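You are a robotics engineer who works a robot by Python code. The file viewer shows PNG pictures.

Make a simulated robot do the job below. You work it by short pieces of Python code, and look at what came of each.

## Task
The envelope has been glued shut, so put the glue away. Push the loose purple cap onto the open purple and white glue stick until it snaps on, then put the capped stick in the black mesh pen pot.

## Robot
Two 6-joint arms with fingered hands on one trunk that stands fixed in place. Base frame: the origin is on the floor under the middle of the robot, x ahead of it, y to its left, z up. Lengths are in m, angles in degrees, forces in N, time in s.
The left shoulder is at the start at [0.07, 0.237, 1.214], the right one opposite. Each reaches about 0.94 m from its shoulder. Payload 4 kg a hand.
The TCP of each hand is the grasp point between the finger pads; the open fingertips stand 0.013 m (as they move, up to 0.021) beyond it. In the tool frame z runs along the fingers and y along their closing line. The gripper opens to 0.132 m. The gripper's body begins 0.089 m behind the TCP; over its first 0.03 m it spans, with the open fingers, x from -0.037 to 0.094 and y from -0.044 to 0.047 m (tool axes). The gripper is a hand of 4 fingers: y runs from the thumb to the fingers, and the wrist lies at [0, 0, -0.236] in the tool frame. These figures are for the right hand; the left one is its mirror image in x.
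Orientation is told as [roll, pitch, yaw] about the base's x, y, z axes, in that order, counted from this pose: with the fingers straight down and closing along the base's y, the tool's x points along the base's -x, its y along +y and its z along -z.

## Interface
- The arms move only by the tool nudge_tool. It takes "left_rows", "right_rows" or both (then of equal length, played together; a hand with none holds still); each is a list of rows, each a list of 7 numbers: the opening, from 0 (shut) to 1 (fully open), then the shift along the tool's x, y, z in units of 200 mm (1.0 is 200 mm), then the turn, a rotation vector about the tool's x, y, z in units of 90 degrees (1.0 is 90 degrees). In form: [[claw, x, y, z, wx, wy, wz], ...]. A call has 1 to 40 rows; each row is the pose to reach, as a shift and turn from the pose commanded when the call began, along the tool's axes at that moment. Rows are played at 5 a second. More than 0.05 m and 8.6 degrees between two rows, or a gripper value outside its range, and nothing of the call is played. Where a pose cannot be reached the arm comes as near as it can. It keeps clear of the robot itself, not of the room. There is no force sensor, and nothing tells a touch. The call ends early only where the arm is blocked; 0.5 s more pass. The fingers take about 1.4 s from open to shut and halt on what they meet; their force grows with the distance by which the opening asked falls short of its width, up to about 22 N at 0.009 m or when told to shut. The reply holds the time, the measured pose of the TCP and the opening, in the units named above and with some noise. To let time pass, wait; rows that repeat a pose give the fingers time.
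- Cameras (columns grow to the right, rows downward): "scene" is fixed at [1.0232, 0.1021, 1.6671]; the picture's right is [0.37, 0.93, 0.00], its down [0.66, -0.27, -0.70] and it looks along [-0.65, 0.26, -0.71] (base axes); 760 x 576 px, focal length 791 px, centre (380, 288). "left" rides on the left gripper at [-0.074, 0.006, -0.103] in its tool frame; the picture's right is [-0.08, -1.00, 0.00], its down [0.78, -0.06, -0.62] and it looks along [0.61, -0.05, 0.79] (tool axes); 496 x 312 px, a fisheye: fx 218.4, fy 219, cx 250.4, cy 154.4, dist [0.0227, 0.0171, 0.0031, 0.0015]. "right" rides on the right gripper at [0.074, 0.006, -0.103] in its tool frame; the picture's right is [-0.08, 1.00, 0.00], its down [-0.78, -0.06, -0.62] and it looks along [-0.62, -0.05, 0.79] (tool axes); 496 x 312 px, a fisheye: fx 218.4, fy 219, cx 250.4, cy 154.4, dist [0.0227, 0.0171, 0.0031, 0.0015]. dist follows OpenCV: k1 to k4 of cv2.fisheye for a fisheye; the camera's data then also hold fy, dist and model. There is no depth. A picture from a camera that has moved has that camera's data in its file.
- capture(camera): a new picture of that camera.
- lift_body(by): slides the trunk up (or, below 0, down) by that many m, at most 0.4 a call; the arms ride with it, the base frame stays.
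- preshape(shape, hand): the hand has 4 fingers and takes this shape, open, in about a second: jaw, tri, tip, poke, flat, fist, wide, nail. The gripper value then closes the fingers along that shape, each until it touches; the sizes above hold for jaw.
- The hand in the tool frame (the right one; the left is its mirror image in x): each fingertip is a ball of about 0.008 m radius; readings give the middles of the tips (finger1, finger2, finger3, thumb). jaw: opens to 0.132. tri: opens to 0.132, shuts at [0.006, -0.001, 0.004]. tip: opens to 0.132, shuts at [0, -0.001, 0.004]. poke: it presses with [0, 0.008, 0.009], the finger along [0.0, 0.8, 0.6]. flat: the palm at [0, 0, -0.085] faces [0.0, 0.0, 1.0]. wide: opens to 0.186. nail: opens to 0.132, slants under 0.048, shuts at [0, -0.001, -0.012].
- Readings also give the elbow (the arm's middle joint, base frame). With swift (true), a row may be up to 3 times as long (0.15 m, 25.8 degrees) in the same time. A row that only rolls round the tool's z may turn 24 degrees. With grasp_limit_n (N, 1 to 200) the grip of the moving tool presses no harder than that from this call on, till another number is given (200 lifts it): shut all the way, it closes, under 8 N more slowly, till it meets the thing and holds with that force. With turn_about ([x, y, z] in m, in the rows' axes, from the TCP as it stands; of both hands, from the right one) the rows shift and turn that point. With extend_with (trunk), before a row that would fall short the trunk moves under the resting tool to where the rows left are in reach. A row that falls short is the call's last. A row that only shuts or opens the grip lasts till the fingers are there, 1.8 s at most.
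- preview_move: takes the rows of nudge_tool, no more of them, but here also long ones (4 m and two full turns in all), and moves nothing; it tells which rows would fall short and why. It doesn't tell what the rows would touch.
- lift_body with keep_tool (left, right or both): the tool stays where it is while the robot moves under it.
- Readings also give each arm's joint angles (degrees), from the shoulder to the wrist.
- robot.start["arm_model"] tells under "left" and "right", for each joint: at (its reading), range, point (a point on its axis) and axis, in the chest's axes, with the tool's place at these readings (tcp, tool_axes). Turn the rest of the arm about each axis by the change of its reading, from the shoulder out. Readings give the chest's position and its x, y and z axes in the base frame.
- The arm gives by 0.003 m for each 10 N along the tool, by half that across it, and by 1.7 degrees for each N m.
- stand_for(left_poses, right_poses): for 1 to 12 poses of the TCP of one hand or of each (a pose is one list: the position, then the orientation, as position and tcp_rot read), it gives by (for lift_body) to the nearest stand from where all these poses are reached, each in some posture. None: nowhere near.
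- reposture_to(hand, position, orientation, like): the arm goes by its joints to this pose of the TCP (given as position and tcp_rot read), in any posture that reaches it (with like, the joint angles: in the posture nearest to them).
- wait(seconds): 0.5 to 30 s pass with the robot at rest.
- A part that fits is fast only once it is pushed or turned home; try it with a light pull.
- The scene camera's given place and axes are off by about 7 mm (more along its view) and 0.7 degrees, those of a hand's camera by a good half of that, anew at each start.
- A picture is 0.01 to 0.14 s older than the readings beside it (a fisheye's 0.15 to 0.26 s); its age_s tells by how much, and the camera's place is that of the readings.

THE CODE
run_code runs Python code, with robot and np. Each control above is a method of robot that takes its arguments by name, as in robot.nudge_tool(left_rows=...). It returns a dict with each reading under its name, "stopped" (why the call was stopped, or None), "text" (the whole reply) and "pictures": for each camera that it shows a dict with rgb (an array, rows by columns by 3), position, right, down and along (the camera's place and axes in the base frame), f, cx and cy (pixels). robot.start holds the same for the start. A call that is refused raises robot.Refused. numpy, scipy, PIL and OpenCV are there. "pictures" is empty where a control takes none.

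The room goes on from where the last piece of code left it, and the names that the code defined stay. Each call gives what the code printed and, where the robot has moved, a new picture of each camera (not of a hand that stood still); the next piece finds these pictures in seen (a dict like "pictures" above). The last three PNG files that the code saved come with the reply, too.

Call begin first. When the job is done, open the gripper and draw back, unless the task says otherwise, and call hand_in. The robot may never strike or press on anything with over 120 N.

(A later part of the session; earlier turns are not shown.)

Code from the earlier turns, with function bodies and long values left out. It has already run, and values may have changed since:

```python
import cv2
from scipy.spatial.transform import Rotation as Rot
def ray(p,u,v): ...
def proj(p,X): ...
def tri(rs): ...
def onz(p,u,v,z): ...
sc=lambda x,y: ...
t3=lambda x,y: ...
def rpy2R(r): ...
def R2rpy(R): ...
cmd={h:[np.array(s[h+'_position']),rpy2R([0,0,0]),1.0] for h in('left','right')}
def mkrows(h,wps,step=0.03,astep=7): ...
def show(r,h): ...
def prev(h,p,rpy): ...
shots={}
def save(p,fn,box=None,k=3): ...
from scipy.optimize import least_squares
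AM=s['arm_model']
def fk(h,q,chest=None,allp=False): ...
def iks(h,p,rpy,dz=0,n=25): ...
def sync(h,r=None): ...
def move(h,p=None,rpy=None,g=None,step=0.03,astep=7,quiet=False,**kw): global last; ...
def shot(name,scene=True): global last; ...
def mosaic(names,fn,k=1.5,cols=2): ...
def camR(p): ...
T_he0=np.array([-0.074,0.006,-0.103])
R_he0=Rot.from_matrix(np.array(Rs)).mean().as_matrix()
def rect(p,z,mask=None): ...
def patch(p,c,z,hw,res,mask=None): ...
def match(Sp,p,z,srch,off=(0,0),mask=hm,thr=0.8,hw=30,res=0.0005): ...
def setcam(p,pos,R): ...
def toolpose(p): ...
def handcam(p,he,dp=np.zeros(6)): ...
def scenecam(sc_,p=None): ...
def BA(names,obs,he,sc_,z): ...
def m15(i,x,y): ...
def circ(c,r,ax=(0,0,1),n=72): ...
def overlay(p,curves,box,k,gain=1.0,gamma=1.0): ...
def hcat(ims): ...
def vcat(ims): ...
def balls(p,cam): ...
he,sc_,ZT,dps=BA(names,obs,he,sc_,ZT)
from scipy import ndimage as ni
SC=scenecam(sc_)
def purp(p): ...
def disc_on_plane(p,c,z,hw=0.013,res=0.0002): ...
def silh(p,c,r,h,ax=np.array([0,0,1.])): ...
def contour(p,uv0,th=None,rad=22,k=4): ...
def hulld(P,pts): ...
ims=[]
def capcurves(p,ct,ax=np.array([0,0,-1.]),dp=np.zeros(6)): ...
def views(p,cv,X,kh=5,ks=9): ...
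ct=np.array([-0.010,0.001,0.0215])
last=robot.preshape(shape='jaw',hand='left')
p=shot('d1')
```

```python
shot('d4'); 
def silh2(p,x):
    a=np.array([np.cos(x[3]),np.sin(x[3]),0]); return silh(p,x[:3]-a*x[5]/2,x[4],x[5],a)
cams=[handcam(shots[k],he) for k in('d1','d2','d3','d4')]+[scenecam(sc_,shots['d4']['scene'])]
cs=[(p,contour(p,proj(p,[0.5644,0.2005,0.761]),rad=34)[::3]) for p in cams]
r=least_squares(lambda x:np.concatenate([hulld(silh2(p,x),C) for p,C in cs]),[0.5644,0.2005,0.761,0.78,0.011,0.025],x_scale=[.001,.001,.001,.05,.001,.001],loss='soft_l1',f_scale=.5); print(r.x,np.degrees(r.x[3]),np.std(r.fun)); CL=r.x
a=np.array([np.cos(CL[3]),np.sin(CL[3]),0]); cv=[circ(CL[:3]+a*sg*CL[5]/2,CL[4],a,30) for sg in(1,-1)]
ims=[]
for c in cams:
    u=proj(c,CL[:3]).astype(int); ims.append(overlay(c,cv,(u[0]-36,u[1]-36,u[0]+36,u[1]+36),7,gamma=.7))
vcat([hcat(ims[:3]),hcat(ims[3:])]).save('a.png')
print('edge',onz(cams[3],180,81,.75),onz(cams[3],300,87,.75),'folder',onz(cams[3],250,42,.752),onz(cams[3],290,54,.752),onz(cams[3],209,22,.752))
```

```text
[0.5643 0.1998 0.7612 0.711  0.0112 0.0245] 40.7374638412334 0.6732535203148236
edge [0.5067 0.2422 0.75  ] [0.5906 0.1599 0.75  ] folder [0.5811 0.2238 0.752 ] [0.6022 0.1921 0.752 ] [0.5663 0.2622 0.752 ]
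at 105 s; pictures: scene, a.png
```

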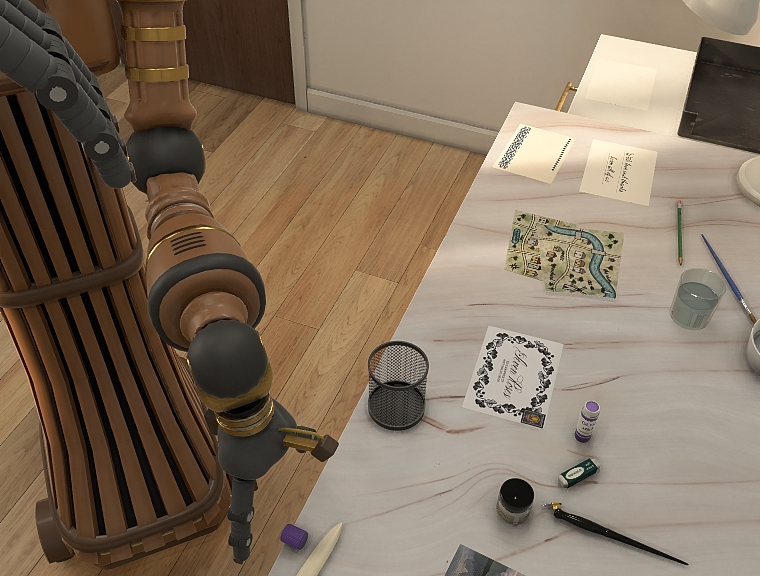

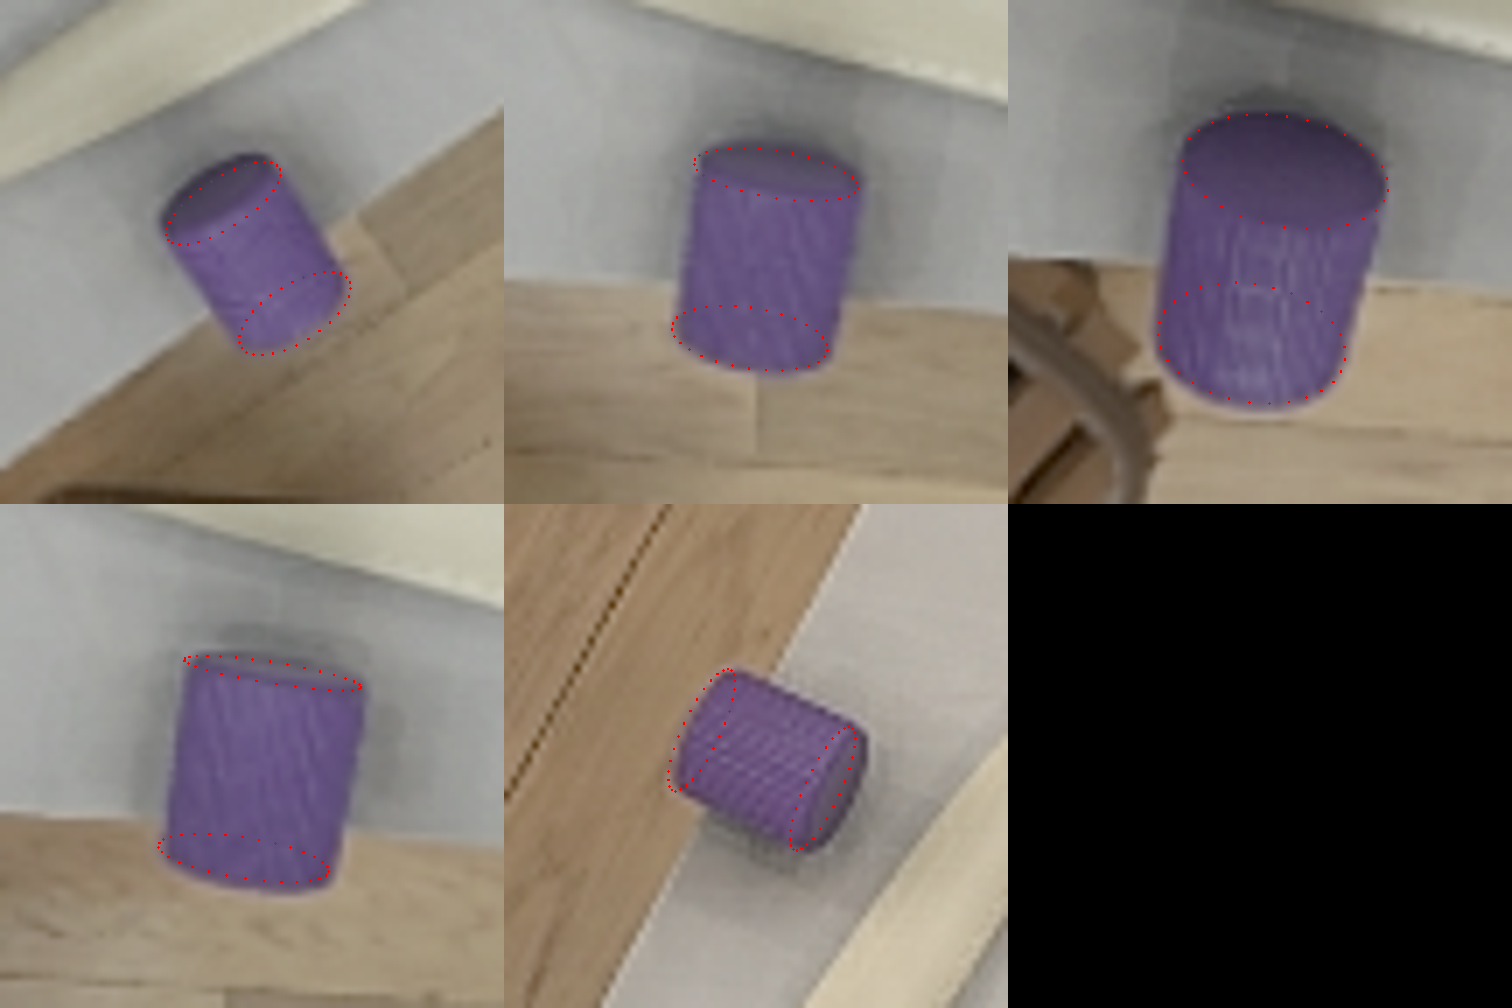

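```python
def ik1(h,p,rpy,q0,dz=0.2):
    R=rpy2R(rpy) if np.ndim(rpy)==1 else rpy; rg=np.array(AM[h]['range']); idx=[0,1,3,4,5,6]; ch=[0.0015,0.0007,1.2142+dz]
    def f(x):
        q=np.zeros(7);q[idx]=x;P,Rt=fk(h,q,ch)
        return np.r_[(P-p)*5,Rot.from_matrix(Rt.T@R).as_rotvec()]
    r=least_squares(f,np.array(q0)[idx],bounds=(rg[idx,0],rg[idx,1])); q=np.zeros(7);q[idx]=r.x
    pts=fk(h,q,ch,True)[2]
    print(p,rpy,q.round(0),'OK' if r.cost<1e-7 else 'FAIL %.4f'%r.cost,'elbow',pts[3].round(2),'wrist',pts[5].round(2)); return q
q=last['left_joint angles']
for th in (30,35,40,45):
    for z in (0.765,0.82): ik1('left',np.array([0.564,0.2,z]),[0,th,41],q)
for yaw in (-30,0,20,41,70):
    for pt in(-50,-60): ik1('left',np.array([0.572,0.615,0.835]),[0,pt,yaw],[10,40,0,70,40,-50,90])
for yaw in (-30,0,20,41):
    for pt in(-50,-60): ik1('left',np.array([0.52,0.53,0.765]),[0,pt,yaw],[10,40,0,70,40,-50,90])
```

```text
[0.564 0.2   0.765] [0, 30, 41] [ 47.   3.   0.  10.  20. -78. 121.] FAIL 0.0052 elbow [0.36 0.26 1.19] wrist [0.63 0.27 0.99]
[0.564 0.2   0.82 ] [0, 30, 41] [ 48.   3.   0.  17.  20. -89. 123.] OK elbow [0.36 0.26 1.2 ] wrist [0.65 0.28 1.02]
[0.564 0.2   0.765] [0, 35, 41] [ 47.   4.   0.  10.  23. -80. 120.] FAIL 0.0126 elbow [0.35 0.26 1.19] wrist [0.62 0.28 0.98]
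[0.564 0.2   0.82 ] [0, 35, 41] [ 51.   4.   0.  10.  23. -88. 121.] FAIL 0.0015 elbow [0.37 0.26 1.21] wrist [0.65 0.29 1.02]
[0.564 0.2   0.765] [0, 40, 41] [ 47.   4.   0.  10.  25. -82. 120.] FAIL 0.0236 elbow [0.35 0.27 1.19] wrist [0.62 0.29 0.98]
[0.564 0.2   0.82 ] [0, 40, 41] [ 51.   5.   0.  10.  25. -90. 121.] FAIL 0.0063 elbow [0.37 0.27 1.21] wrist [0.65 0.3  1.02]
[0.564 0.2   0.765] [0, 45, 41] [ 47.   5.   0.  10.  28. -84. 119.] FAIL 0.0382 elbow [0.35 0.27 1.19] wrist [0.62 0.3  0.98]
[0.564 0.2   0.82 ] [0, 45, 41] [ 50.   6.   0.  10.  28. -92. 120.] FAIL 0.0146 elbow [0.37 0.27 1.21] wrist [0.65 0.3  1.02]
[0.572 0.615 0.835] [0, -50, -30] [ 32.  40.   0.  10.  98. -59. -20.] FAIL 0.0021 elbow [0.24 0.47 1.2 ] wrist [0.41 0.69 1.  ]
[0.572 0.615 0.835] [0, -60, -30] [ 29.  40.   0.  10. 112. -61. -28.] FAIL 0.0081 elbow [0.23 0.47 1.19] wrist [0.38 0.69 0.97]
[0.572 0.615 0.835] [0, -50, 0] [  4.  40.   0.  53.  90. -27.  31.] OK elbow [0.12 0.47 1.14] wrist [0.39 0.61 0.99]
[0.572 0.615 0.835] [0, -60, 0] [  4.  38.   0.  48. 124. -25.  -3.] OK elbow [0.12 0.46 1.14] wrist [0.37 0.61 0.95]
[0.572 0.615 0.835] [0, -50, 20] [  1.  36.   0.  64.  30. -21. 101.] OK elbow [0.11 0.45 1.13] wrist [0.4  0.55 0.99]
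[0.572 0.615 0.835] [0, -60, 20] [ -1.  34.   0.  61.  15.  -6. 114.] OK elbow [0.1  0.44 1.12] wrist [0.38 0.54 0.95]
[0.572 0.615 0.835] [0, -50, 41] [  4.  30.   0.  67. -10. -35. 145.] OK elbow [0.12 0.42 1.11] wrist [0.44 0.5  0.99]
[0.572 0.615 0.835] [0, -60, 41] [  3.  27.   0.  64. -35. -28. 166.] OK elbow [0.12 0.4  1.1 ] wrist [0.42 0.48 0.95]
[0.572 0.615 0.835] [0, -50, 70] [ 17.  21.   0.  56. -31. -56. 171.] OK elbow [0.2  0.37 1.1 ] wrist [0.51 0.44 0.99]
[0.572 0.615 0.835] [0, -60, 70] [ 15.  20.   0.  57. -38. -55. 172.] FAIL 0.0062 elbow [0.19 0.36 1.1 ] wrist [0.5  0.43 0.98]
[0.52  0.53  0.765] [0, -50, -30] [ 13.  35.   0.  30. 107. -52. -18.] OK elbow [0.17 0.44 1.13] wrist [0.36 0.62 0.92]
[0.52  0.53  0.765] [0, -60, -30] [ 21.  33.   0.  10. 120. -61. -38.] FAIL 0.0010 elbow [0.21 0.43 1.15] wrist [0.34 0.62 0.89]
[0.52  0.53  0.765] [0, -50, 0] [ -5.  32.   0.  60.  87. -18.  30.] OK elbow [0.07 0.43 1.11] wrist [0.34 0.53 0.92]
[0.52  0.53  0.765] [0, -60, 0] [ -5.  30.   0.  53. 139. -19. -23.] OK elbow [0.08 0.42 1.1 ] wrist [0.32 0.53 0.88]
[0.52  0.53  0.765] [0, -50, 20] [ -7.  27.   0.  68.   3. -16. 122.] OK elbow [0.06 0.4  1.09] wrist [0.35 0.47 0.92]
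[0.52  0.53  0.765] [0, -60, 20] [ -7.  25.   0.  64. -49.  -7. 172.] FAIL 0.0005 elbow [0.06 0.39 1.09] wrist [0.33 0.46 0.89]
[0.52  0.53  0.765] [0, -50, 41] [ -3.  20.   0.  69. -29. -33. 159.] OK elbow [0.08 0.36 1.08] wrist [0.38 0.41 0.92]
[0.52  0.53  0.765] [0, -60, 41] [ -4.  18.   0.  67. -46. -30. 172.] FAIL 0.0023 elbow [0.08 0.35 1.07] wrist [0.37 0.4  0.9 ]
at 105 s; pictures: none, as the robot has not moved
```

```python
for dz in (0.14,0.11):
    print('dz',dz)
    for th in (25,30,35):
        for z in (0.765,0.80): ik1('left',np.array([0.564,0.2,z]),[0,th,41],q,dz)
    for yaw in (-20,-10,0,30):
        for pt in(-60,): 
            ik1('left',np.array([0.572,0.615,0.835]),[0,pt,yaw],[10,40,0,70,40,-50,90],dz)
            ik1('left',np.array([0.52,0.53,0.765]),[0,pt,yaw],[10,40,0,70,40,-50,90],dz)
```

```text
dz 0.14
[0.564 0.2   0.765] [0, 25, 41] [ 38.   3.   0.  38.  18. -96. 128.] OK elbow [0.32 0.25 1.09] wrist [0.64 0.27 0.98]
[0.564 0.2   0.8  ] [0, 25, 41] [  35.    3.    0.   49.   18. -104.  130.] OK elbow [0.3  0.25 1.08] wrist [0.64 0.27 1.01]
[0.564 0.2   0.765] [0, 30, 41] [ 46.   3.   0.  22.  20. -92. 125.] OK elbow [0.35 0.26 1.13] wrist [0.65 0.28 0.97]
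[0.564 0.2   0.8  ] [0, 30, 41] [  40.    4.    0.   39.   21. -103.  129.] OK elbow [0.32 0.26 1.1 ] wrist [0.65 0.28 1.  ]
[0.564 0.2   0.765] [0, 35, 41] [ 51.   4.   0.  10.  23. -89. 121.] FAIL 0.0010 elbow [0.37 0.26 1.16] wrist [0.65 0.29 0.97]
[0.564 0.2   0.8  ] [0, 35, 41] [  47.    4.    0.   24.   24. -100.  125.] OK elbow [0.35 0.26 1.13] wrist [0.67 0.29 0.99]
[0.572 0.615 0.835] [0, -60, -20] [ 10.  45.   0.  42. 120. -49.  -7.] OK elbow [0.14 0.49 1.11] wrist [0.38 0.68 0.95]
[0.52  0.53  0.765] [0, -60, -20] [ -5.  39.   0.  56. 126. -38. -12.] OK elbow [0.08 0.46 1.07] wrist [0.33 0.6  0.88]
[0.572 0.615 0.835] [0, -60, -10] [  1.  46.   0.  55. 120. -33.   4.] OK elbow [0.11 0.49 1.1 ] wrist [0.37 0.65 0.95]
[0.52  0.53  0.765] [0, -60, -10] [-10.  38.   0.  65. 126. -24.  -6.] OK elbow [0.05 0.46 1.07] wrist [0.32 0.57 0.88]
[0.572 0.615 0.835] [0, -60, 0] [ -4.  45.   0.  64. 110. -19.  21.] OK elbow [0.08 0.49 1.1 ] wrist [0.37 0.61 0.95]
[0.52  0.53  0.765] [0, -60, 0] [-13.  36.   0.  71. 117. -11.   7.] OK elbow [0.04 0.45 1.06] wrist [0.32 0.53 0.88]
[0.572 0.615 0.835] [0, -60, 30] [ -5.  37.   0.  78. -12. -26. 149.] OK elbow [0.08 0.45 1.07] wrist [0.39 0.51 0.95]
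[0.52  0.53  0.765] [0, -60, 30] [-12.  25.   0.  80. -37. -25. 164.] OK elbow [0.04 0.39 1.03] wrist [0.34 0.43 0.88]
dz 0.11
[0.564 0.2   0.765] [0, 25, 41] [  35.    3.    0.   48.   18. -103.  130.] OK elbow [0.3  0.25 1.05] wrist [0.64 0.27 0.98]
[0.564 0.2   0.8  ] [0, 25, 41] [  34.    3.    0.   56.   19. -109.  132.] OK elbow [0.3  0.25 1.05] wrist [0.64 0.27 1.01]
[0.564 0.2   0.765] [0, 30, 41] [  40.    4.    0.   38.   21. -102.  128.] OK elbow [0.33 0.26 1.07] wrist [0.65 0.28 0.97]
[0.564 0.2   0.8  ] [0, 30, 41] [  38.    4.    0.   48.   22. -109.  131.] OK elbow [0.32 0.26 1.06] wrist [0.65 0.28 1.  ]
[0.564 0.2   0.765] [0, 35, 41] [ 49.   4.   0.  19.  23. -97. 124.] OK elbow [0.36 0.26 1.11] wrist [0.67 0.29 0.96]
[0.564 0.2   0.8  ] [0, 35, 41] [  43.    5.    0.   38.   25. -108.  129.] OK elbow [0.34 0.27 1.08] wrist [0.67 0.29 0.99]
[0.572 0.615 0.835] [0, -60, -20] [  5.  49.   0.  51. 121. -46.  -0.] OK elbow [0.12 0.51 1.09] wrist [0.38 0.68 0.95]
[0.52  0.53  0.765] [0, -60, -20] [ -9.  43.   0.  64. 125. -34.  -6.] OK elbow [0.06 0.48 1.06] wrist [0.33 0.6  0.88]
[0.572 0.615 0.835] [0, -60, -10] [ -3.  49.   0.  62. 119. -30.  11.] OK elbow [0.09 0.51 1.09] wrist [0.37 0.65 0.95]
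[0.52  0.53  0.765] [0, -60, -10] [-14.  42.   0.  72. 122. -21.   3.] OK elbow [0.04 0.48 1.06] wrist [0.32 0.57 0.88]
[0.572 0.615 0.835] [0, -60, 0] [ -8.  49.   0.  71. 104. -17.  33.] OK elbow [0.07 0.51 1.09] wrist [0.37 0.61 0.95]
[0.52  0.53  0.765] [0, -60, 0] [-16.  40.   0.  78.  99.  -9.  30.] OK elbow [0.02 0.47 1.05] wrist [0.32 0.53 0.88]
[0.572 0.615 0.835] [0, -60, 30] [ -7.  40.   0.  83.  -8. -30. 149.] OK elbow [0.07 0.47 1.05] wrist [0.39 0.51 0.95]
[0.52  0.53  0.765] [0, -60, 30] [-14.  28.   0.  87. -30. -29. 160.] OK elbow [0.02 0.4  1.01] wrist [0.34 0.43 0.88]
at 105 s; pictures: none, as the robot has not moved
```

```python
move('left',[0.565,0.205,0.86],[0,10,41])
last=robot.lift_body(by=-0.07,keep_tool='left'); show(last,'left'); print(last['chest position']); sync('left')
move('left',[0.57,0.21,0.84],[0,20,41])
last=robot.preshape(shape='tip',hand='left'); cmd['left'][2]=1.0
F=[]
for g in (0.3,0.2,0.16,0.22,0.14,0.19,0.15,0.25,0.17,0.3):
    r=move('left',g=g,quiet=True,grasp_limit_n=4); f=r['left_fingertips']; print(g,r['left_grip_width'],f); F.append(f)
F=np.array(F); print(F[1:-1].mean(0))
```

```text
left t 106.1 pos [0.5658, 0.207, 0.861] rot [0.1, 10.1, 41.6] w 0.1316 q [25.7, -0.3, 0.0, 67.7, 6.5, -100.9, 132.5] stop None
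left t 107.9 pos [0.5657, 0.2067, 0.8609] rot [0.1, 10.0, 41.6] w 0.1316 q [26.6, -0.4, 0.0, 78.2, 6.7, -112.1, 133.8] stop None
[-0.0008, 0.0006, 1.3439]
left t 109.5 pos [0.5689, 0.2105, 0.8394] rot [0.2, 19.9, 40.6] w 0.1316 q [32.4, 2.8, 0.0, 63.2, 15.6, -110.9, 132.5] stop None
0.3 0.0398 [[-0.0228, 0.1009, -0.0124], [0.0, 0.0288, 0.0051], [0.0226, 0.102, -0.0124], [0.0001, -0.0303, 0.0031]]
0.2 0.0248 [[-0.023, 0.1008, -0.0112], [-0.0007, 0.0206, 0.0056], [0.0231, 0.0999, -0.0099], [-0.0003, -0.0227, 0.0034]]
0.16 0.022 [[-0.023, 0.0989, -0.0091], [0.0005, 0.019, 0.0056], [0.0226, 0.1029, -0.0128], [-0.0004, -0.0205, 0.0023]]
0.22 0.0291 [[-0.023, 0.0989, -0.0091], [-0.0001, 0.0215, 0.0049], [0.0226, 0.1029, -0.0128], [0.0, -0.0238, 0.0031]]
0.14 0.0202 [[-0.0227, 0.1018, -0.0117], [0.0001, 0.0159, 0.0041], [0.0227, 0.1006, -0.0117], [0.001, -0.0198, 0.0033]]
0.19 0.025 [[-0.0227, 0.1018, -0.0117], [0.0, 0.0197, 0.0051], [0.0227, 0.1006, -0.0117], [0.0001, -0.0214, 0.0032]]
0.15 0.018 [[-0.0227, 0.1018, -0.0117], [0.0006, 0.017, 0.0056], [0.0229, 0.0997, -0.0098], [0.0004, -0.0191, 0.0045]]
0.25 0.0312 [[-0.0227, 0.1018, -0.0117], [0.0001, 0.0238, 0.0043], [0.0233, 0.1027, -0.0126], [-0.0003, -0.0262, 0.0042]]
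0.17 0.0218 [[-0.0232, 0.0993, -0.0095], [0.0003, 0.0159, 0.0039], [0.023, 0.0992, -0.0086], [-0.0001, -0.0199, 0.0028]]
0.3 0.0397 [[-0.0229, 0.1028, -0.0123], [-0.0001, 0.0284, 0.0049], [0.0229, 0.1018, -0.0113], [-0.0002, -0.0293, 0.0044]]
[[-0.0229  0.1006 -0.0107]
 [ 0.0001  0.0192  0.0049]
 [ 0.0229  0.1011 -0.0112]
 [ 0.0001 -0.0217  0.0033]]
at 125 s; pictures: scene, right, left
```

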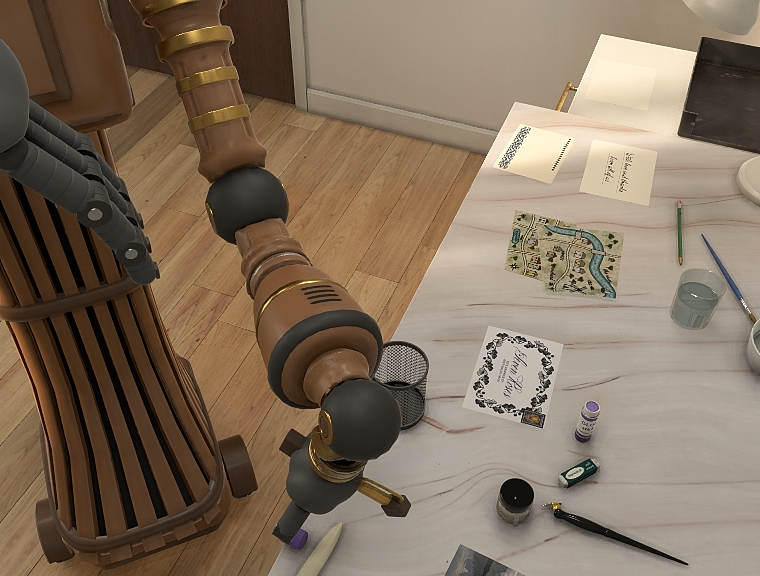

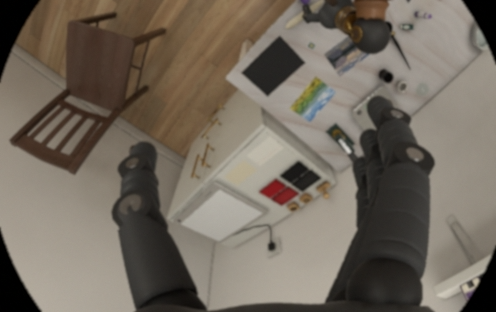

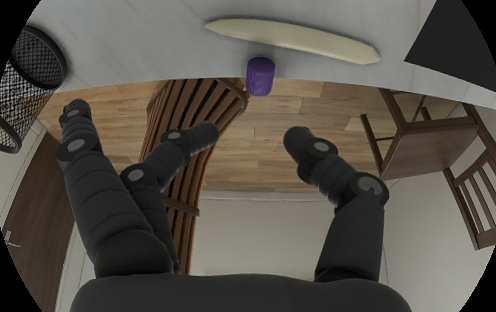

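```python
def ashot(name,n=12,ns=3):
    global last
    last=robot.wait(seconds=0.5)
    ps=[robot.capture(camera='left')['pictures']['left'] for i in range(n)]
    pos=np.array([p['position'] for p in ps]); R=Rot.from_matrix([camR(p) for p in ps]).mean().as_matrix()
    p=setcam(dict(ps[-1]),pos.mean(0),R); p['rgb']=np.mean([q['rgb'] for q in ps],0).round().astype(np.uint8); p['rd']=last; p['sd']=pos.std(0)
    ss=[robot.capture(camera='scene')['pictures']['scene'] for i in range(ns)]
    if ns:
        p['scene']=scenecam(sc_,dict(ss[-1])); p['scene']['rgb']=np.mean([q['rgb'] for q in ss],0).round().astype(np.uint8)
    shots[name]=p; t,Rt=toolpose(p); p['t']=t;p['R']=Rt; p['cam']=handcam(p,he)
    print(name,'tcp',t,'rpy',R2rpy(Rt).round(2),'sd',p['sd'],'cmd',cmd['left'][0],R2rpy(cmd['left'][1]).round(2),'w',last['left_grip_width'],'time',last['time'])
    return p
GP=np.array([0,-0.0007,0.0042])
a=np.array([np.cos(CL[3]),np.sin(CL[3]),0]); Rg=rpy2R([0,28,41])
tg=CL[:3]+a*0.0015; tg[2]=0.7612; Pg=tg-Rg@GP; print(Pg)
move('left',Pg+[0,0,0.05],[0,28,41],step=0.02)
move('left',Pg+[0,0,0.025],step=0.01)
p=ashot('e1')
cv=[circ(CL[:3]+a*sg*0.0127,0.0112,a,40) for sg in(1,-1)]
def views(p,cv,X,kh=5,ks=9,box=(175,45,325,175)):
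    S=p['scene']; u=proj(S,X).astype(int)
    return hcat([overlay(p['cam'],cv,box,kh,gamma=.7),overlay(S,cv,(u[0]-40,u[1]-36,u[0]+40,u[1]+36),ks,gamma=.8)])
views(p,cv,CL[:3]).save('a.png')
```

```text
[0.5665 0.2026 0.7649]
left t 126.0 pos [0.5657, 0.2032, 0.8151] rot [0.2, 27.8, 40.6] w 0.0397 q [37.0, 3.5, 0.0, 49.5, 20.4, -108.2, 130.7] stop None
left t 127.1 pos [0.5669, 0.2021, 0.79] rot [0.2, 27.8, 40.6] w 0.0397 q [38.6, 3.4, 0.0, 42.3, 19.8, -102.9, 128.7] stop None
e1 tcp [0.5677 0.2034 0.7888] rpy [ 0.05 27.78 40.63] sd [0. 0. 0.] cmd [0.5665 0.2026 0.7899] [ 0. 28. 41.] w 0.0397 time 127.6
at 128 s; pictures: scene, left, a.png
```

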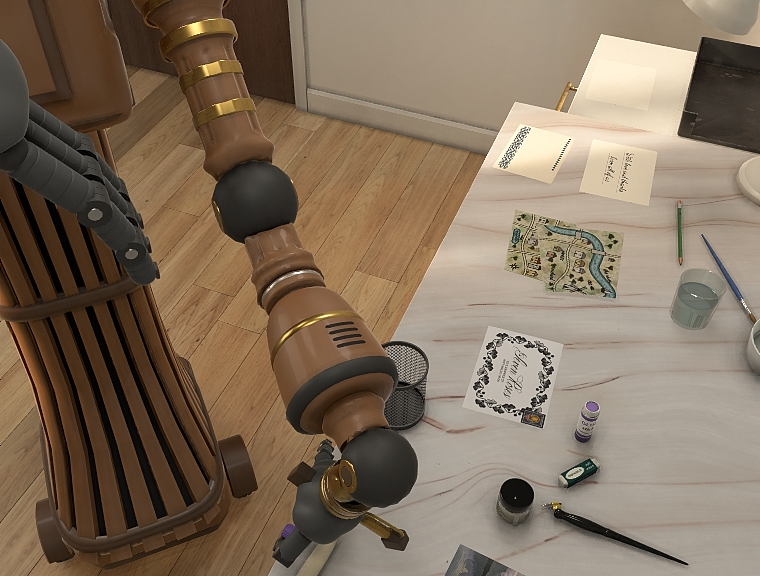

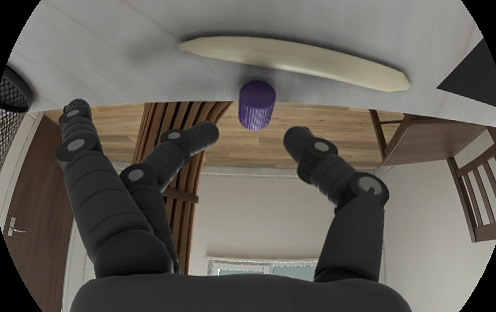

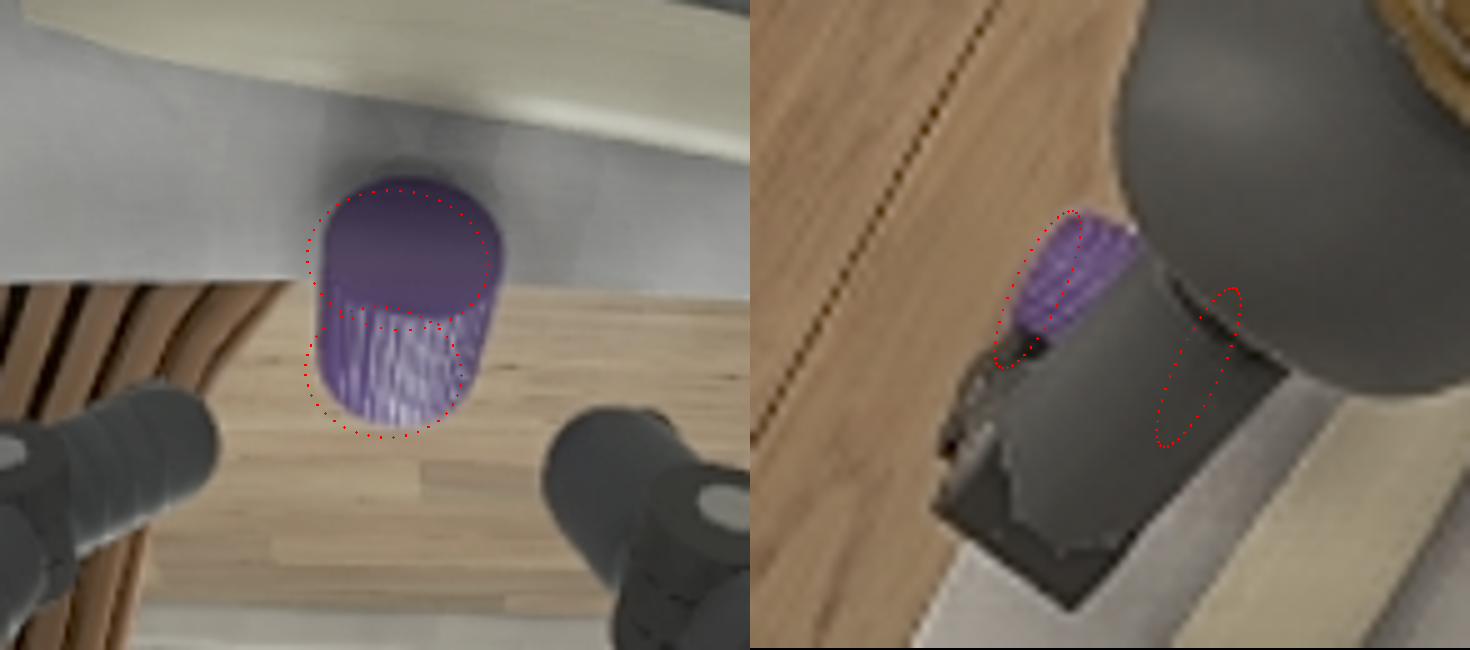

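```python
def ashot(name,n=6):
    global last
    ps=[];ss=[];T=[];RR=[]
    for i in range(n):
        last=robot.wait(seconds=0.5)
        q=robot.capture(camera='left')['pictures']['left']; ps.append(q)
        if i>=n-3: ss.append(robot.capture(camera='scene')['pictures']['scene'])
        t,R=toolpose(q); T+=[t,last['left_position']]; RR+=[R,rpy2R(last['left_tcp_rot'])]
    t=np.mean(T,0); R=Rot.from_matrix(RR).mean().as_matrix()
    p=setcam(dict(ps[-1]),t+R@T_he0,R@R_he0); p['rgb']=np.mean([q['rgb'] for q in ps[-4:]],0).round().astype(np.uint8); p['rd']=last
    p['scene']=scenecam(sc_,dict(ss[-1])); p['scene']['rgb']=np.mean([q['rgb'] for q in ss],0).round().astype(np.uint8)
    shots[name]=p; p['t']=t;p['R']=R; p['cam']=handcam(p,he)
    print(name,'tcp',t,'rpy',R2rpy(R).round(2),'sd',np.std(T,0),'cmd',cmd['left'][0],R2rpy(cmd['left'][1]).round(2),'w',last['left_grip_width'],'time',last['time'])
    return p
p=ashot('e1',10)
def contour_abs(p,uv0,rad=45,k=4,th=0.14):
    x0,y0=int(uv0[0])-rad,int(uv0[1])-rad
    v=cv2.resize(np.pad(purp(p),60,mode='edge')[y0+60:y0+60+2*rad,x0+60:x0+60+2*rad],None,fx=k,fy=k,interpolation=cv2.INTER_CUBIC)
    lab,_=ni.label(v>th); m=ni.binary_fill_holes(lab==lab[rad*k,rad*k]).astype(np.uint8)
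    C=max(cv2.findContours(m,cv2.RETR_EXTERNAL,cv2.CHAIN_APPROX_NONE)[0],key=len)[:,0,:]
    return (C+.5)/k-.5+[x0,y0]
def fitlying(p,x0):
    c=p['cam']; C=contour_abs(c,proj(c,x0[:3]))[::3]
    r=least_squares(lambda x:np.r_[hulld(silh2(c,np.r_[x[:2],0.7612,x[2:]]),C),(x[3]-0.0112)/0.0002,(x[4]-0.0255)/0.0003],np.r_[x0[:2],x0[3],0.0112,0.0255],x_scale=[.001,.001,.05,.001,.001],loss='soft_l1',f_scale=.5)
    x=r.x; print(x,np.degrees(x[2]),np.std(r.fun)); return np.r_[x[:2],0.7612,x[2:]]
CL2=fitlying(p,CL)
a=np.array([np.cos(CL2[3]),np.sin(CL2[3]),0])
cv=[circ(CL2[:3]+a*sg*CL2[5]/2,CL2[4],a,40) for sg in(1,-1)]
cv+=[(circ(p['t']+p['R']@np.array(f),rr,p['t']+p['R']@np.array(f)-p['cam']['position'],30),(0,255,0)) for f,rr in (([0,0.0282,0.0049],0.008),([0,-0.0301,0.0035],0.0092))]
views(p,cv,CL[:3]).save('a.png')
```

```text
e1 tcp [0.5667 0.2026 0.7892] rpy [ 0.12 27.74 40.61] sd [0.0008 0.001  0.0006] cmd [0.5665 0.2026 0.7899] [ 0. 28. 41.] w 0.0397 time 132.7
[0.566  0.1998 0.7036 0.0111 0.0249] 40.314826664601064 0.2714962233619159
at 133 s; pictures: scene, a.png
```

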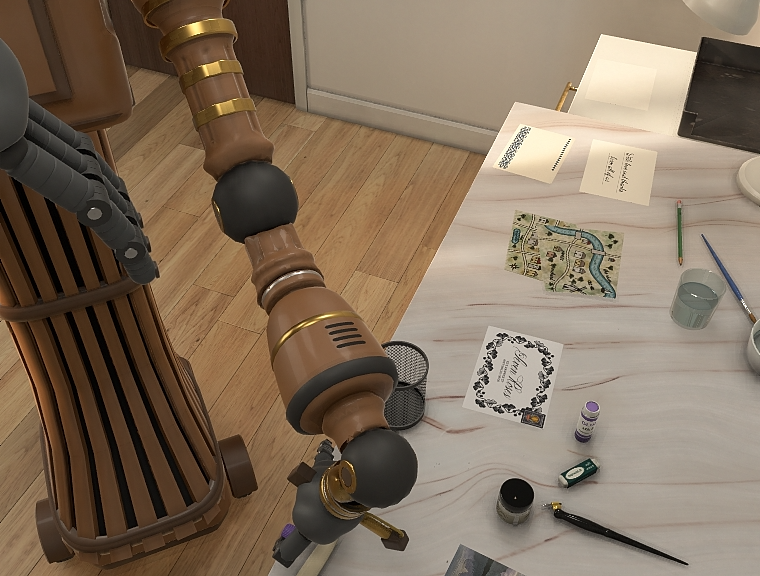

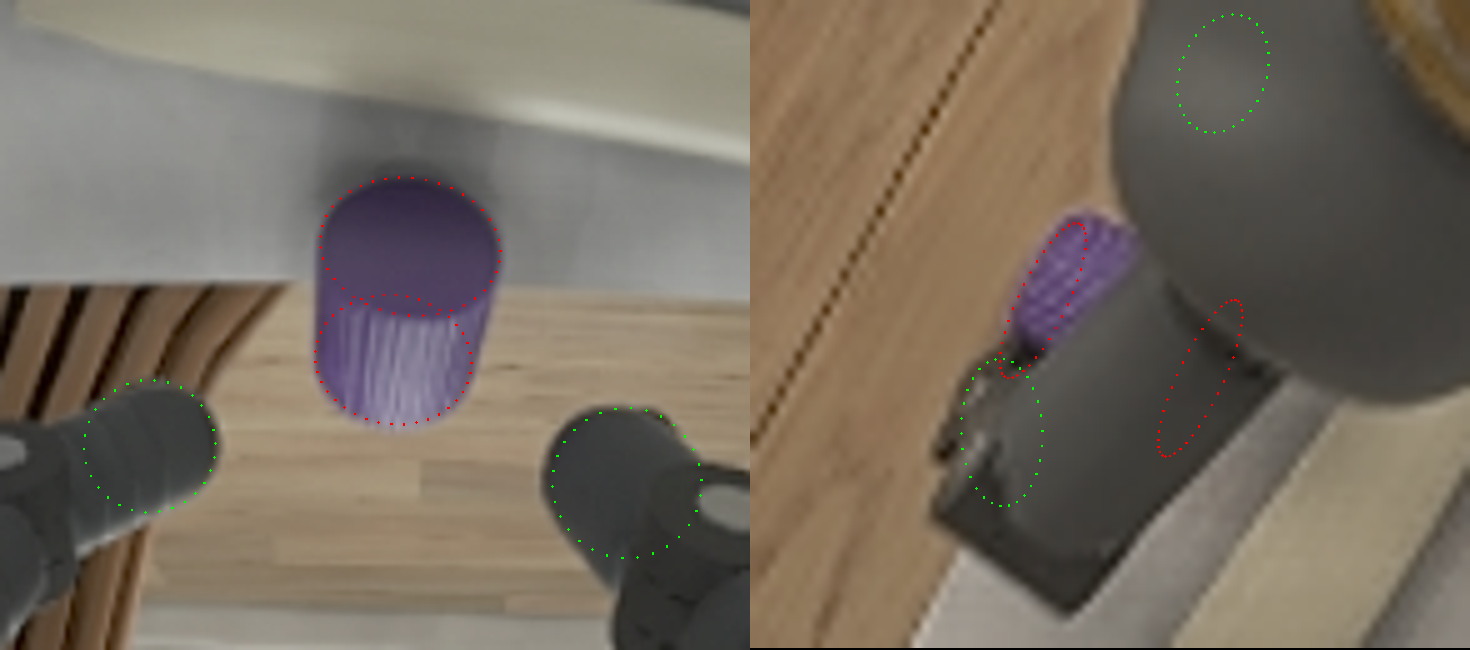

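```python
GP=np.array([0,-0.0004,0.0042])
tg=CL2[:3]+a*0.001; Pg=tg-p['R']@GP
off=cmd['left'][0]-p['t']
move('left',Pg+off+[0,0,0.012],step=0.006)
move('left',Pg+off,step=0.004)
p=ashot('e2',8)
CL3=fitlying(p,CL2); a=np.array([np.cos(CL3[3]),np.sin(CL3[3]),0])
print('cap in tool',p['R'].T@(CL3[:3]-p['t']),'grasp pt world - cap',p['t']+p['R']@GP-CL3[:3])
cv=[circ(CL3[:3]+a*sg*CL3[5]/2,CL3[4],a,40) for sg in(1,-1)]
views(p,cv,CL[:3]).save('a.png')
```

```text
left t 133.6 pos [0.5671, 0.2031, 0.7775] rot [0.0, 27.8, 40.5] w 0.0397 q [39.9, 3.3, 0.0, 37.9, 19.4, -100.0, 127.6] stop None
left t 135.5 pos [0.5689, 0.1994, 0.7648] rot [0.1, 27.7, 40.6] w 0.0398 q [42.1, 3.0, 0.0, 31.8, 18.9, -96.2, 126.5] stop None
e2 tcp [0.5692 0.2012 0.7655] rpy [ 0.06 27.74 40.61] sd [0.0008 0.0006 0.0005] cmd [0.5678 0.202  0.7656] [ 0. 28. 41.] w 0.0401 time 139.6
[0.5673 0.2017 0.6324 0.0106 0.0235] 36.23436089583153 3.263573011593712
cap in tool [-0.0011  0.0016  0.0043] grasp pt world - cap [ 0.0006 -0.0021  0.0006]
at 140 s; pictures: scene, left, a.png
```

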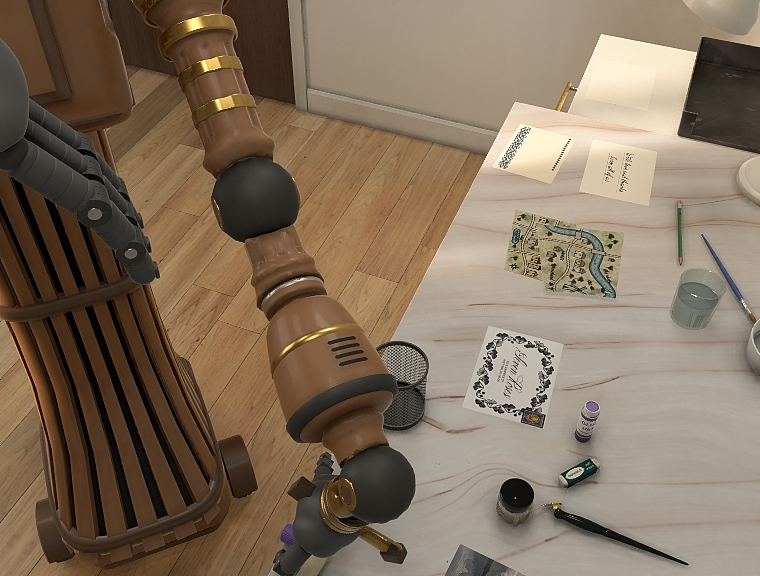

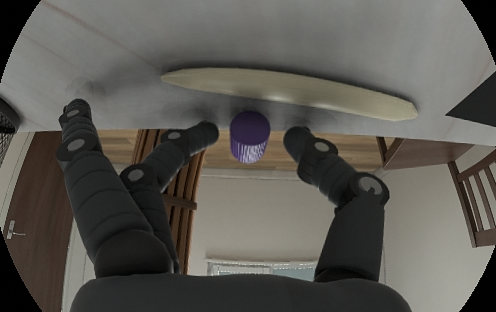

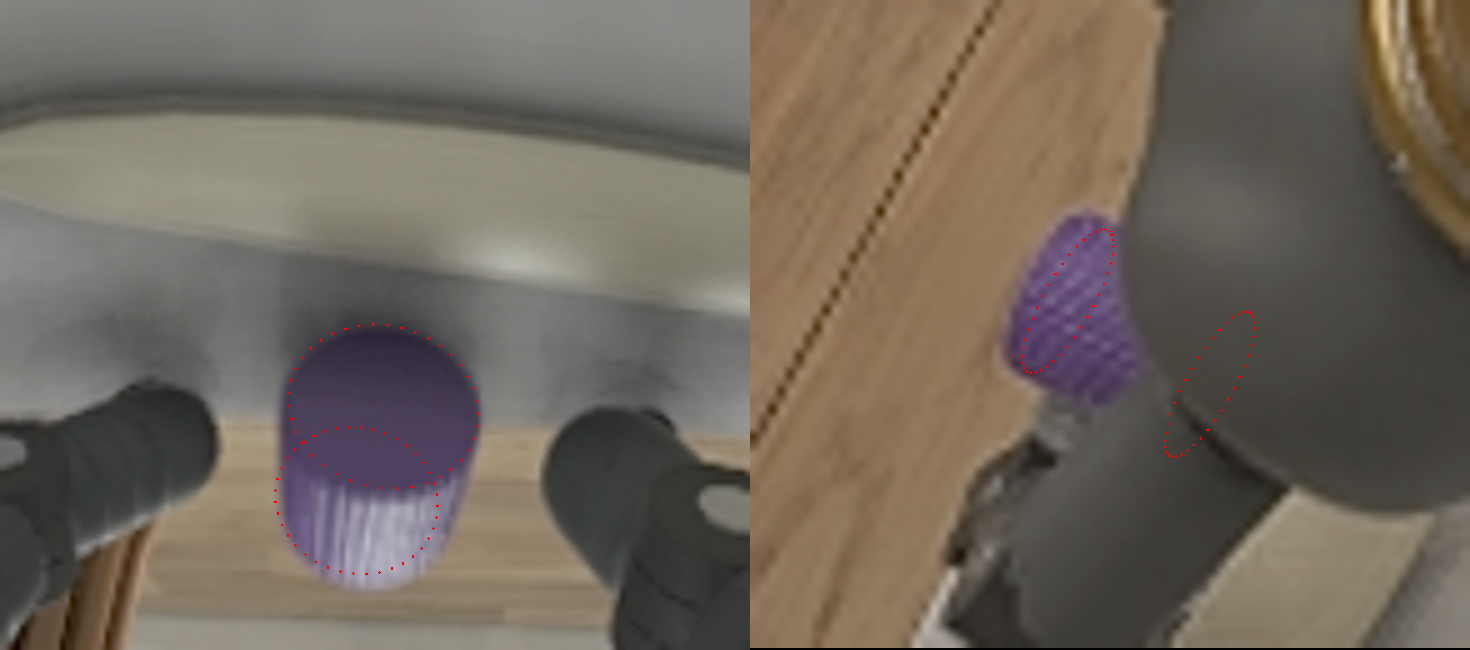

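```python
def contour_hull(p,uv0,rad=45,k=4,th=0.10):
    x0,y0=int(uv0[0])-rad,int(uv0[1])-rad
    v=cv2.resize(np.pad(purp(p),60,mode='edge')[y0+60:y0+60+2*rad,x0+60:x0+60+2*rad],None,fx=k,fy=k,interpolation=cv2.INTER_CUBIC)
    lab,_=ni.label(v>th); m=(lab==lab[rad*k,rad*k]).astype(np.uint8)
    H=cv2.convexHull(max(cv2.findContours(m,cv2.RETR_EXTERNAL,cv2.CHAIN_APPROX_NONE)[0],key=len)); m[:]=0; cv2.fillPoly(m,[H],1)
    C=max(cv2.findContours(m,cv2.RETR_EXTERNAL,cv2.CHAIN_APPROX_NONE)[0],key=len)[:,0,:]
    return (C+.5)/k-.5+[x0,y0]
_ca=contour_abs; contour_abs=contour_hull
CL3=fitlying(p,CL2); a=np.array([np.cos(CL3[3]),np.sin(CL3[3]),0]); contour_abs=_ca
print('cap in tool',p['R'].T@(CL3[:3]-p['t']),'grasp pt world - cap',p['t']+p['R']@GP-CL3[:3])
cv=[circ(CL3[:3]+a*sg*CL3[5]/2,CL3[4],a,40) for sg in(1,-1)]
views(p,cv,CL[:3]).save('a.png')
```

```text
[0.5668 0.2007 0.7009 0.0111 0.0249] 40.155832762232976 0.2604908505407445
cap in tool [-0.0001  0.0012  0.0048] grasp pt world - cap [ 0.0011 -0.0011  0.0006]
at 140 s; pictures: a.png
```

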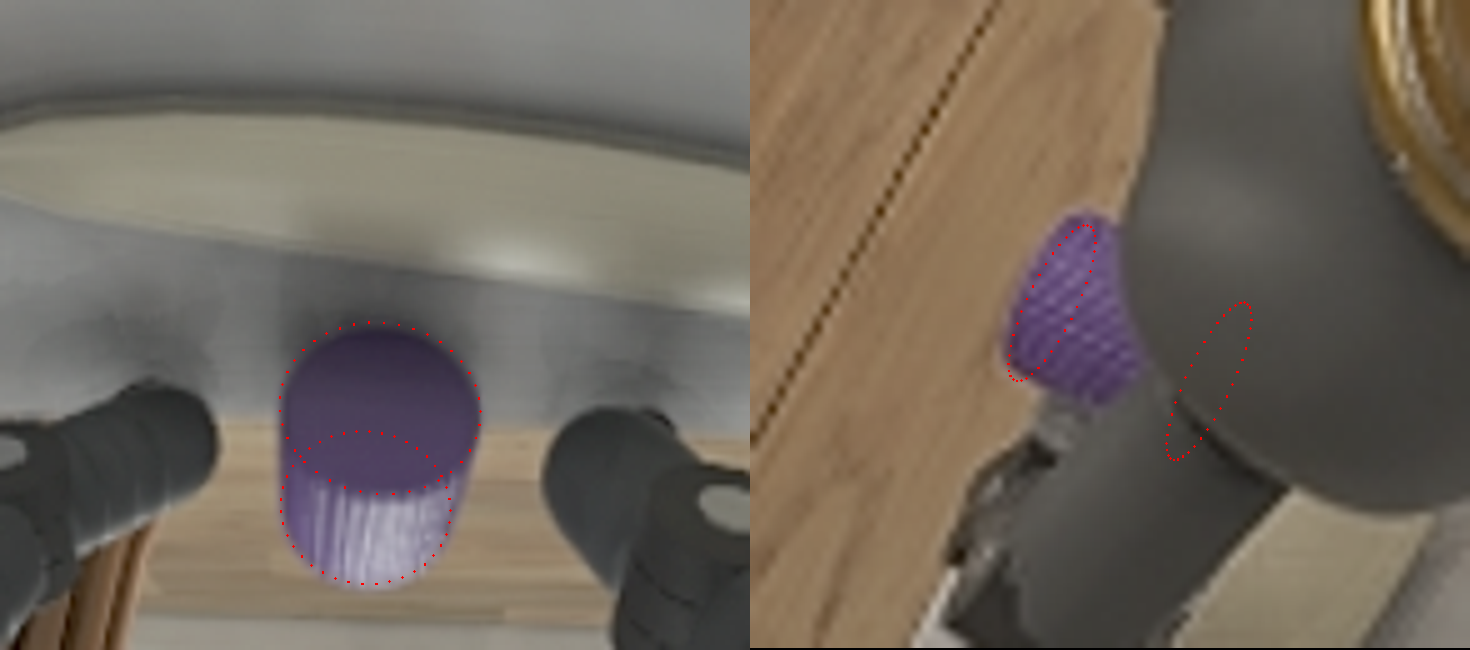

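```python
move('left',cmd['left'][0]+[-0.0008,0.0010,-0.0012])
move('left',g=0.215,grasp_limit_n=3)
p=ashot('e3',5)
contour_abs=contour_hull; CL3=fitlying(p,CL2); a=np.array([np.cos(CL3[3]),np.sin(CL3[3]),0]); contour_abs=_ca
print('cap in tool',p['R'].T@(CL3[:3]-p['t']),'grasp pt world - cap',p['t']+p['R']@GP-CL3[:3])
cv=[circ(CL3[:3]+a*sg*CL3[5]/2,CL3[4],a,40) for sg in(1,-1)]
views(p,cv,CL[:3]).save('a.png')
```

```text
left t 139.9 pos [0.5685, 0.2004, 0.7656] rot [-0.1, 27.7, 40.6] w 0.0401 q [41.9, 3.1, 0.0, 32.0, 19.1, -96.3, 126.5] stop None
left t 141.4 pos [0.5675, 0.2017, 0.7656] rot [-0.2, 27.7, 40.6] w 0.0285 q [41.9, 3.1, 0.0, 31.9, 19.1, -96.2, 126.3] stop None
e3 tcp [0.5683 0.2011 0.7656] rpy [-0.13 27.76 40.5 ] sd [0.0009 0.0008 0.0004] cmd [0.567  0.203  0.7644] [ 0. 28. 41.] w 0.0284 time 144.0
[0.5654 0.1994 0.7025 0.0113 0.0249] 40.25174891138782 0.24921320949401404
cap in tool [0.0009 0.0006 0.0054] grasp pt world - cap [0.0017 0.0001 0.0006]
at 144 s; pictures: scene, left, a.png
```

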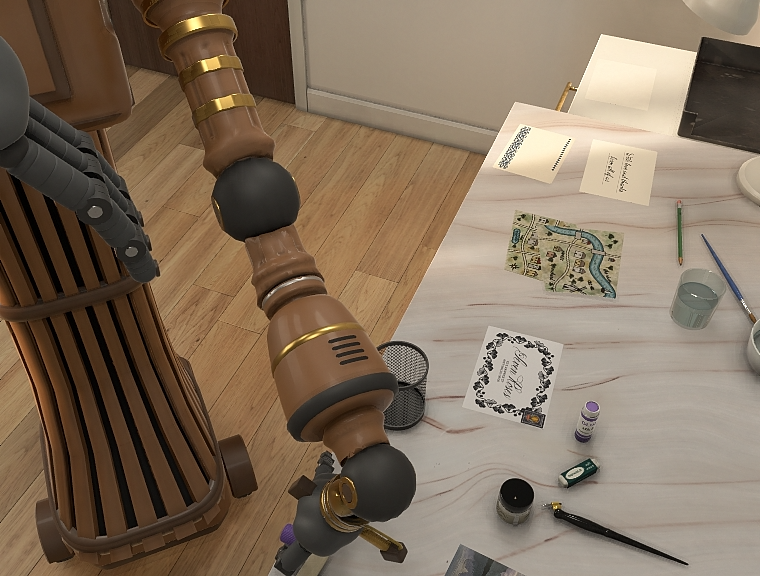

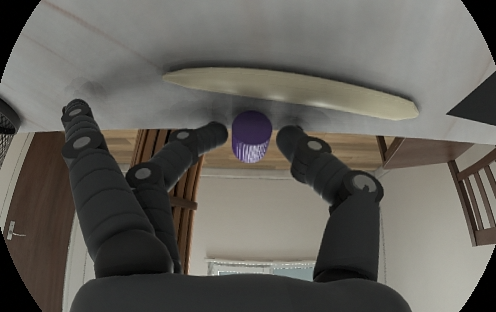

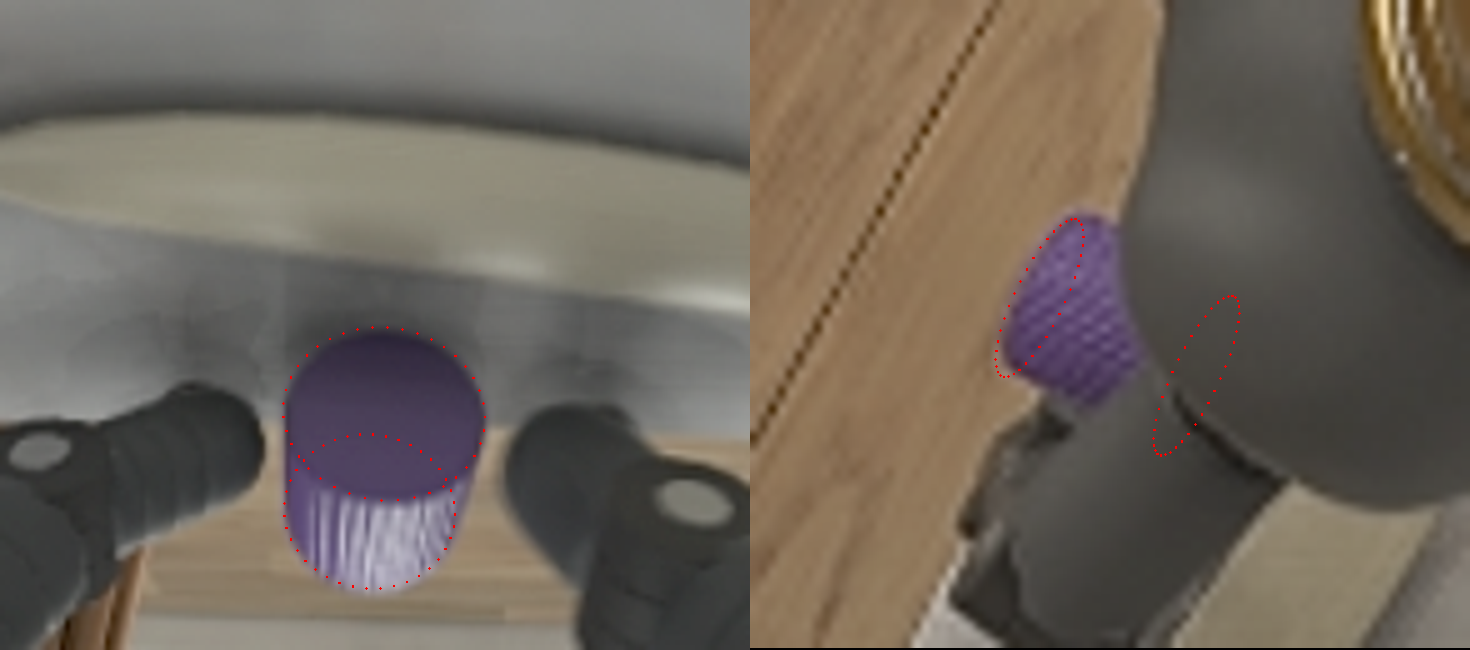

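```python
move('left',g=0.135,grasp_limit_n=4)
p=ashot('e4',3); print(last['left_fingertips']); A=views(p,cv,CL[:3])
robot.wait(seconds=3)
p=ashot('e5',3); print(last['left_fingertips']); B=views(p,cv,CL[:3])
vcat([A,B]).save('a.png')
```

```text
left t 145.1 pos [0.568, 0.2012, 0.7655] rot [0.0, 27.7, 40.6] w 0.0223 q [41.9, 3.1, 0.0, 32.0, 19.2, -96.2, 126.4] stop None
e4 tcp [0.5679 0.2016 0.765 ] rpy [ 0.02 27.71 40.61] sd [0.0007 0.0008 0.0008] cmd [0.567  0.203  0.7644] [ 0. 28. 41.] w 0.0217 time 146.6
[[-0.0228, 0.0916, -0.003], [-0.0002, 0.0187, 0.0049], [0.0234, 0.0862, -0.0013], [0.0, -0.018, 0.0032]]
e5 tcp [0.5688 0.2019 0.7651] rpy [ 0.15 27.77 40.73] sd [0.0001 0.0001 0.0003] cmd [0.567  0.203  0.7644] [ 0. 28. 41.] w 0.021 time 151.1
[[-0.0228, 0.0916, -0.003], [-0.0002, 0.0187, 0.0049], [0.0234, 0.0862, -0.0013], [0.0006, -0.0192, 0.0037]]
at 151 s; pictures: scene, left, a.png
```

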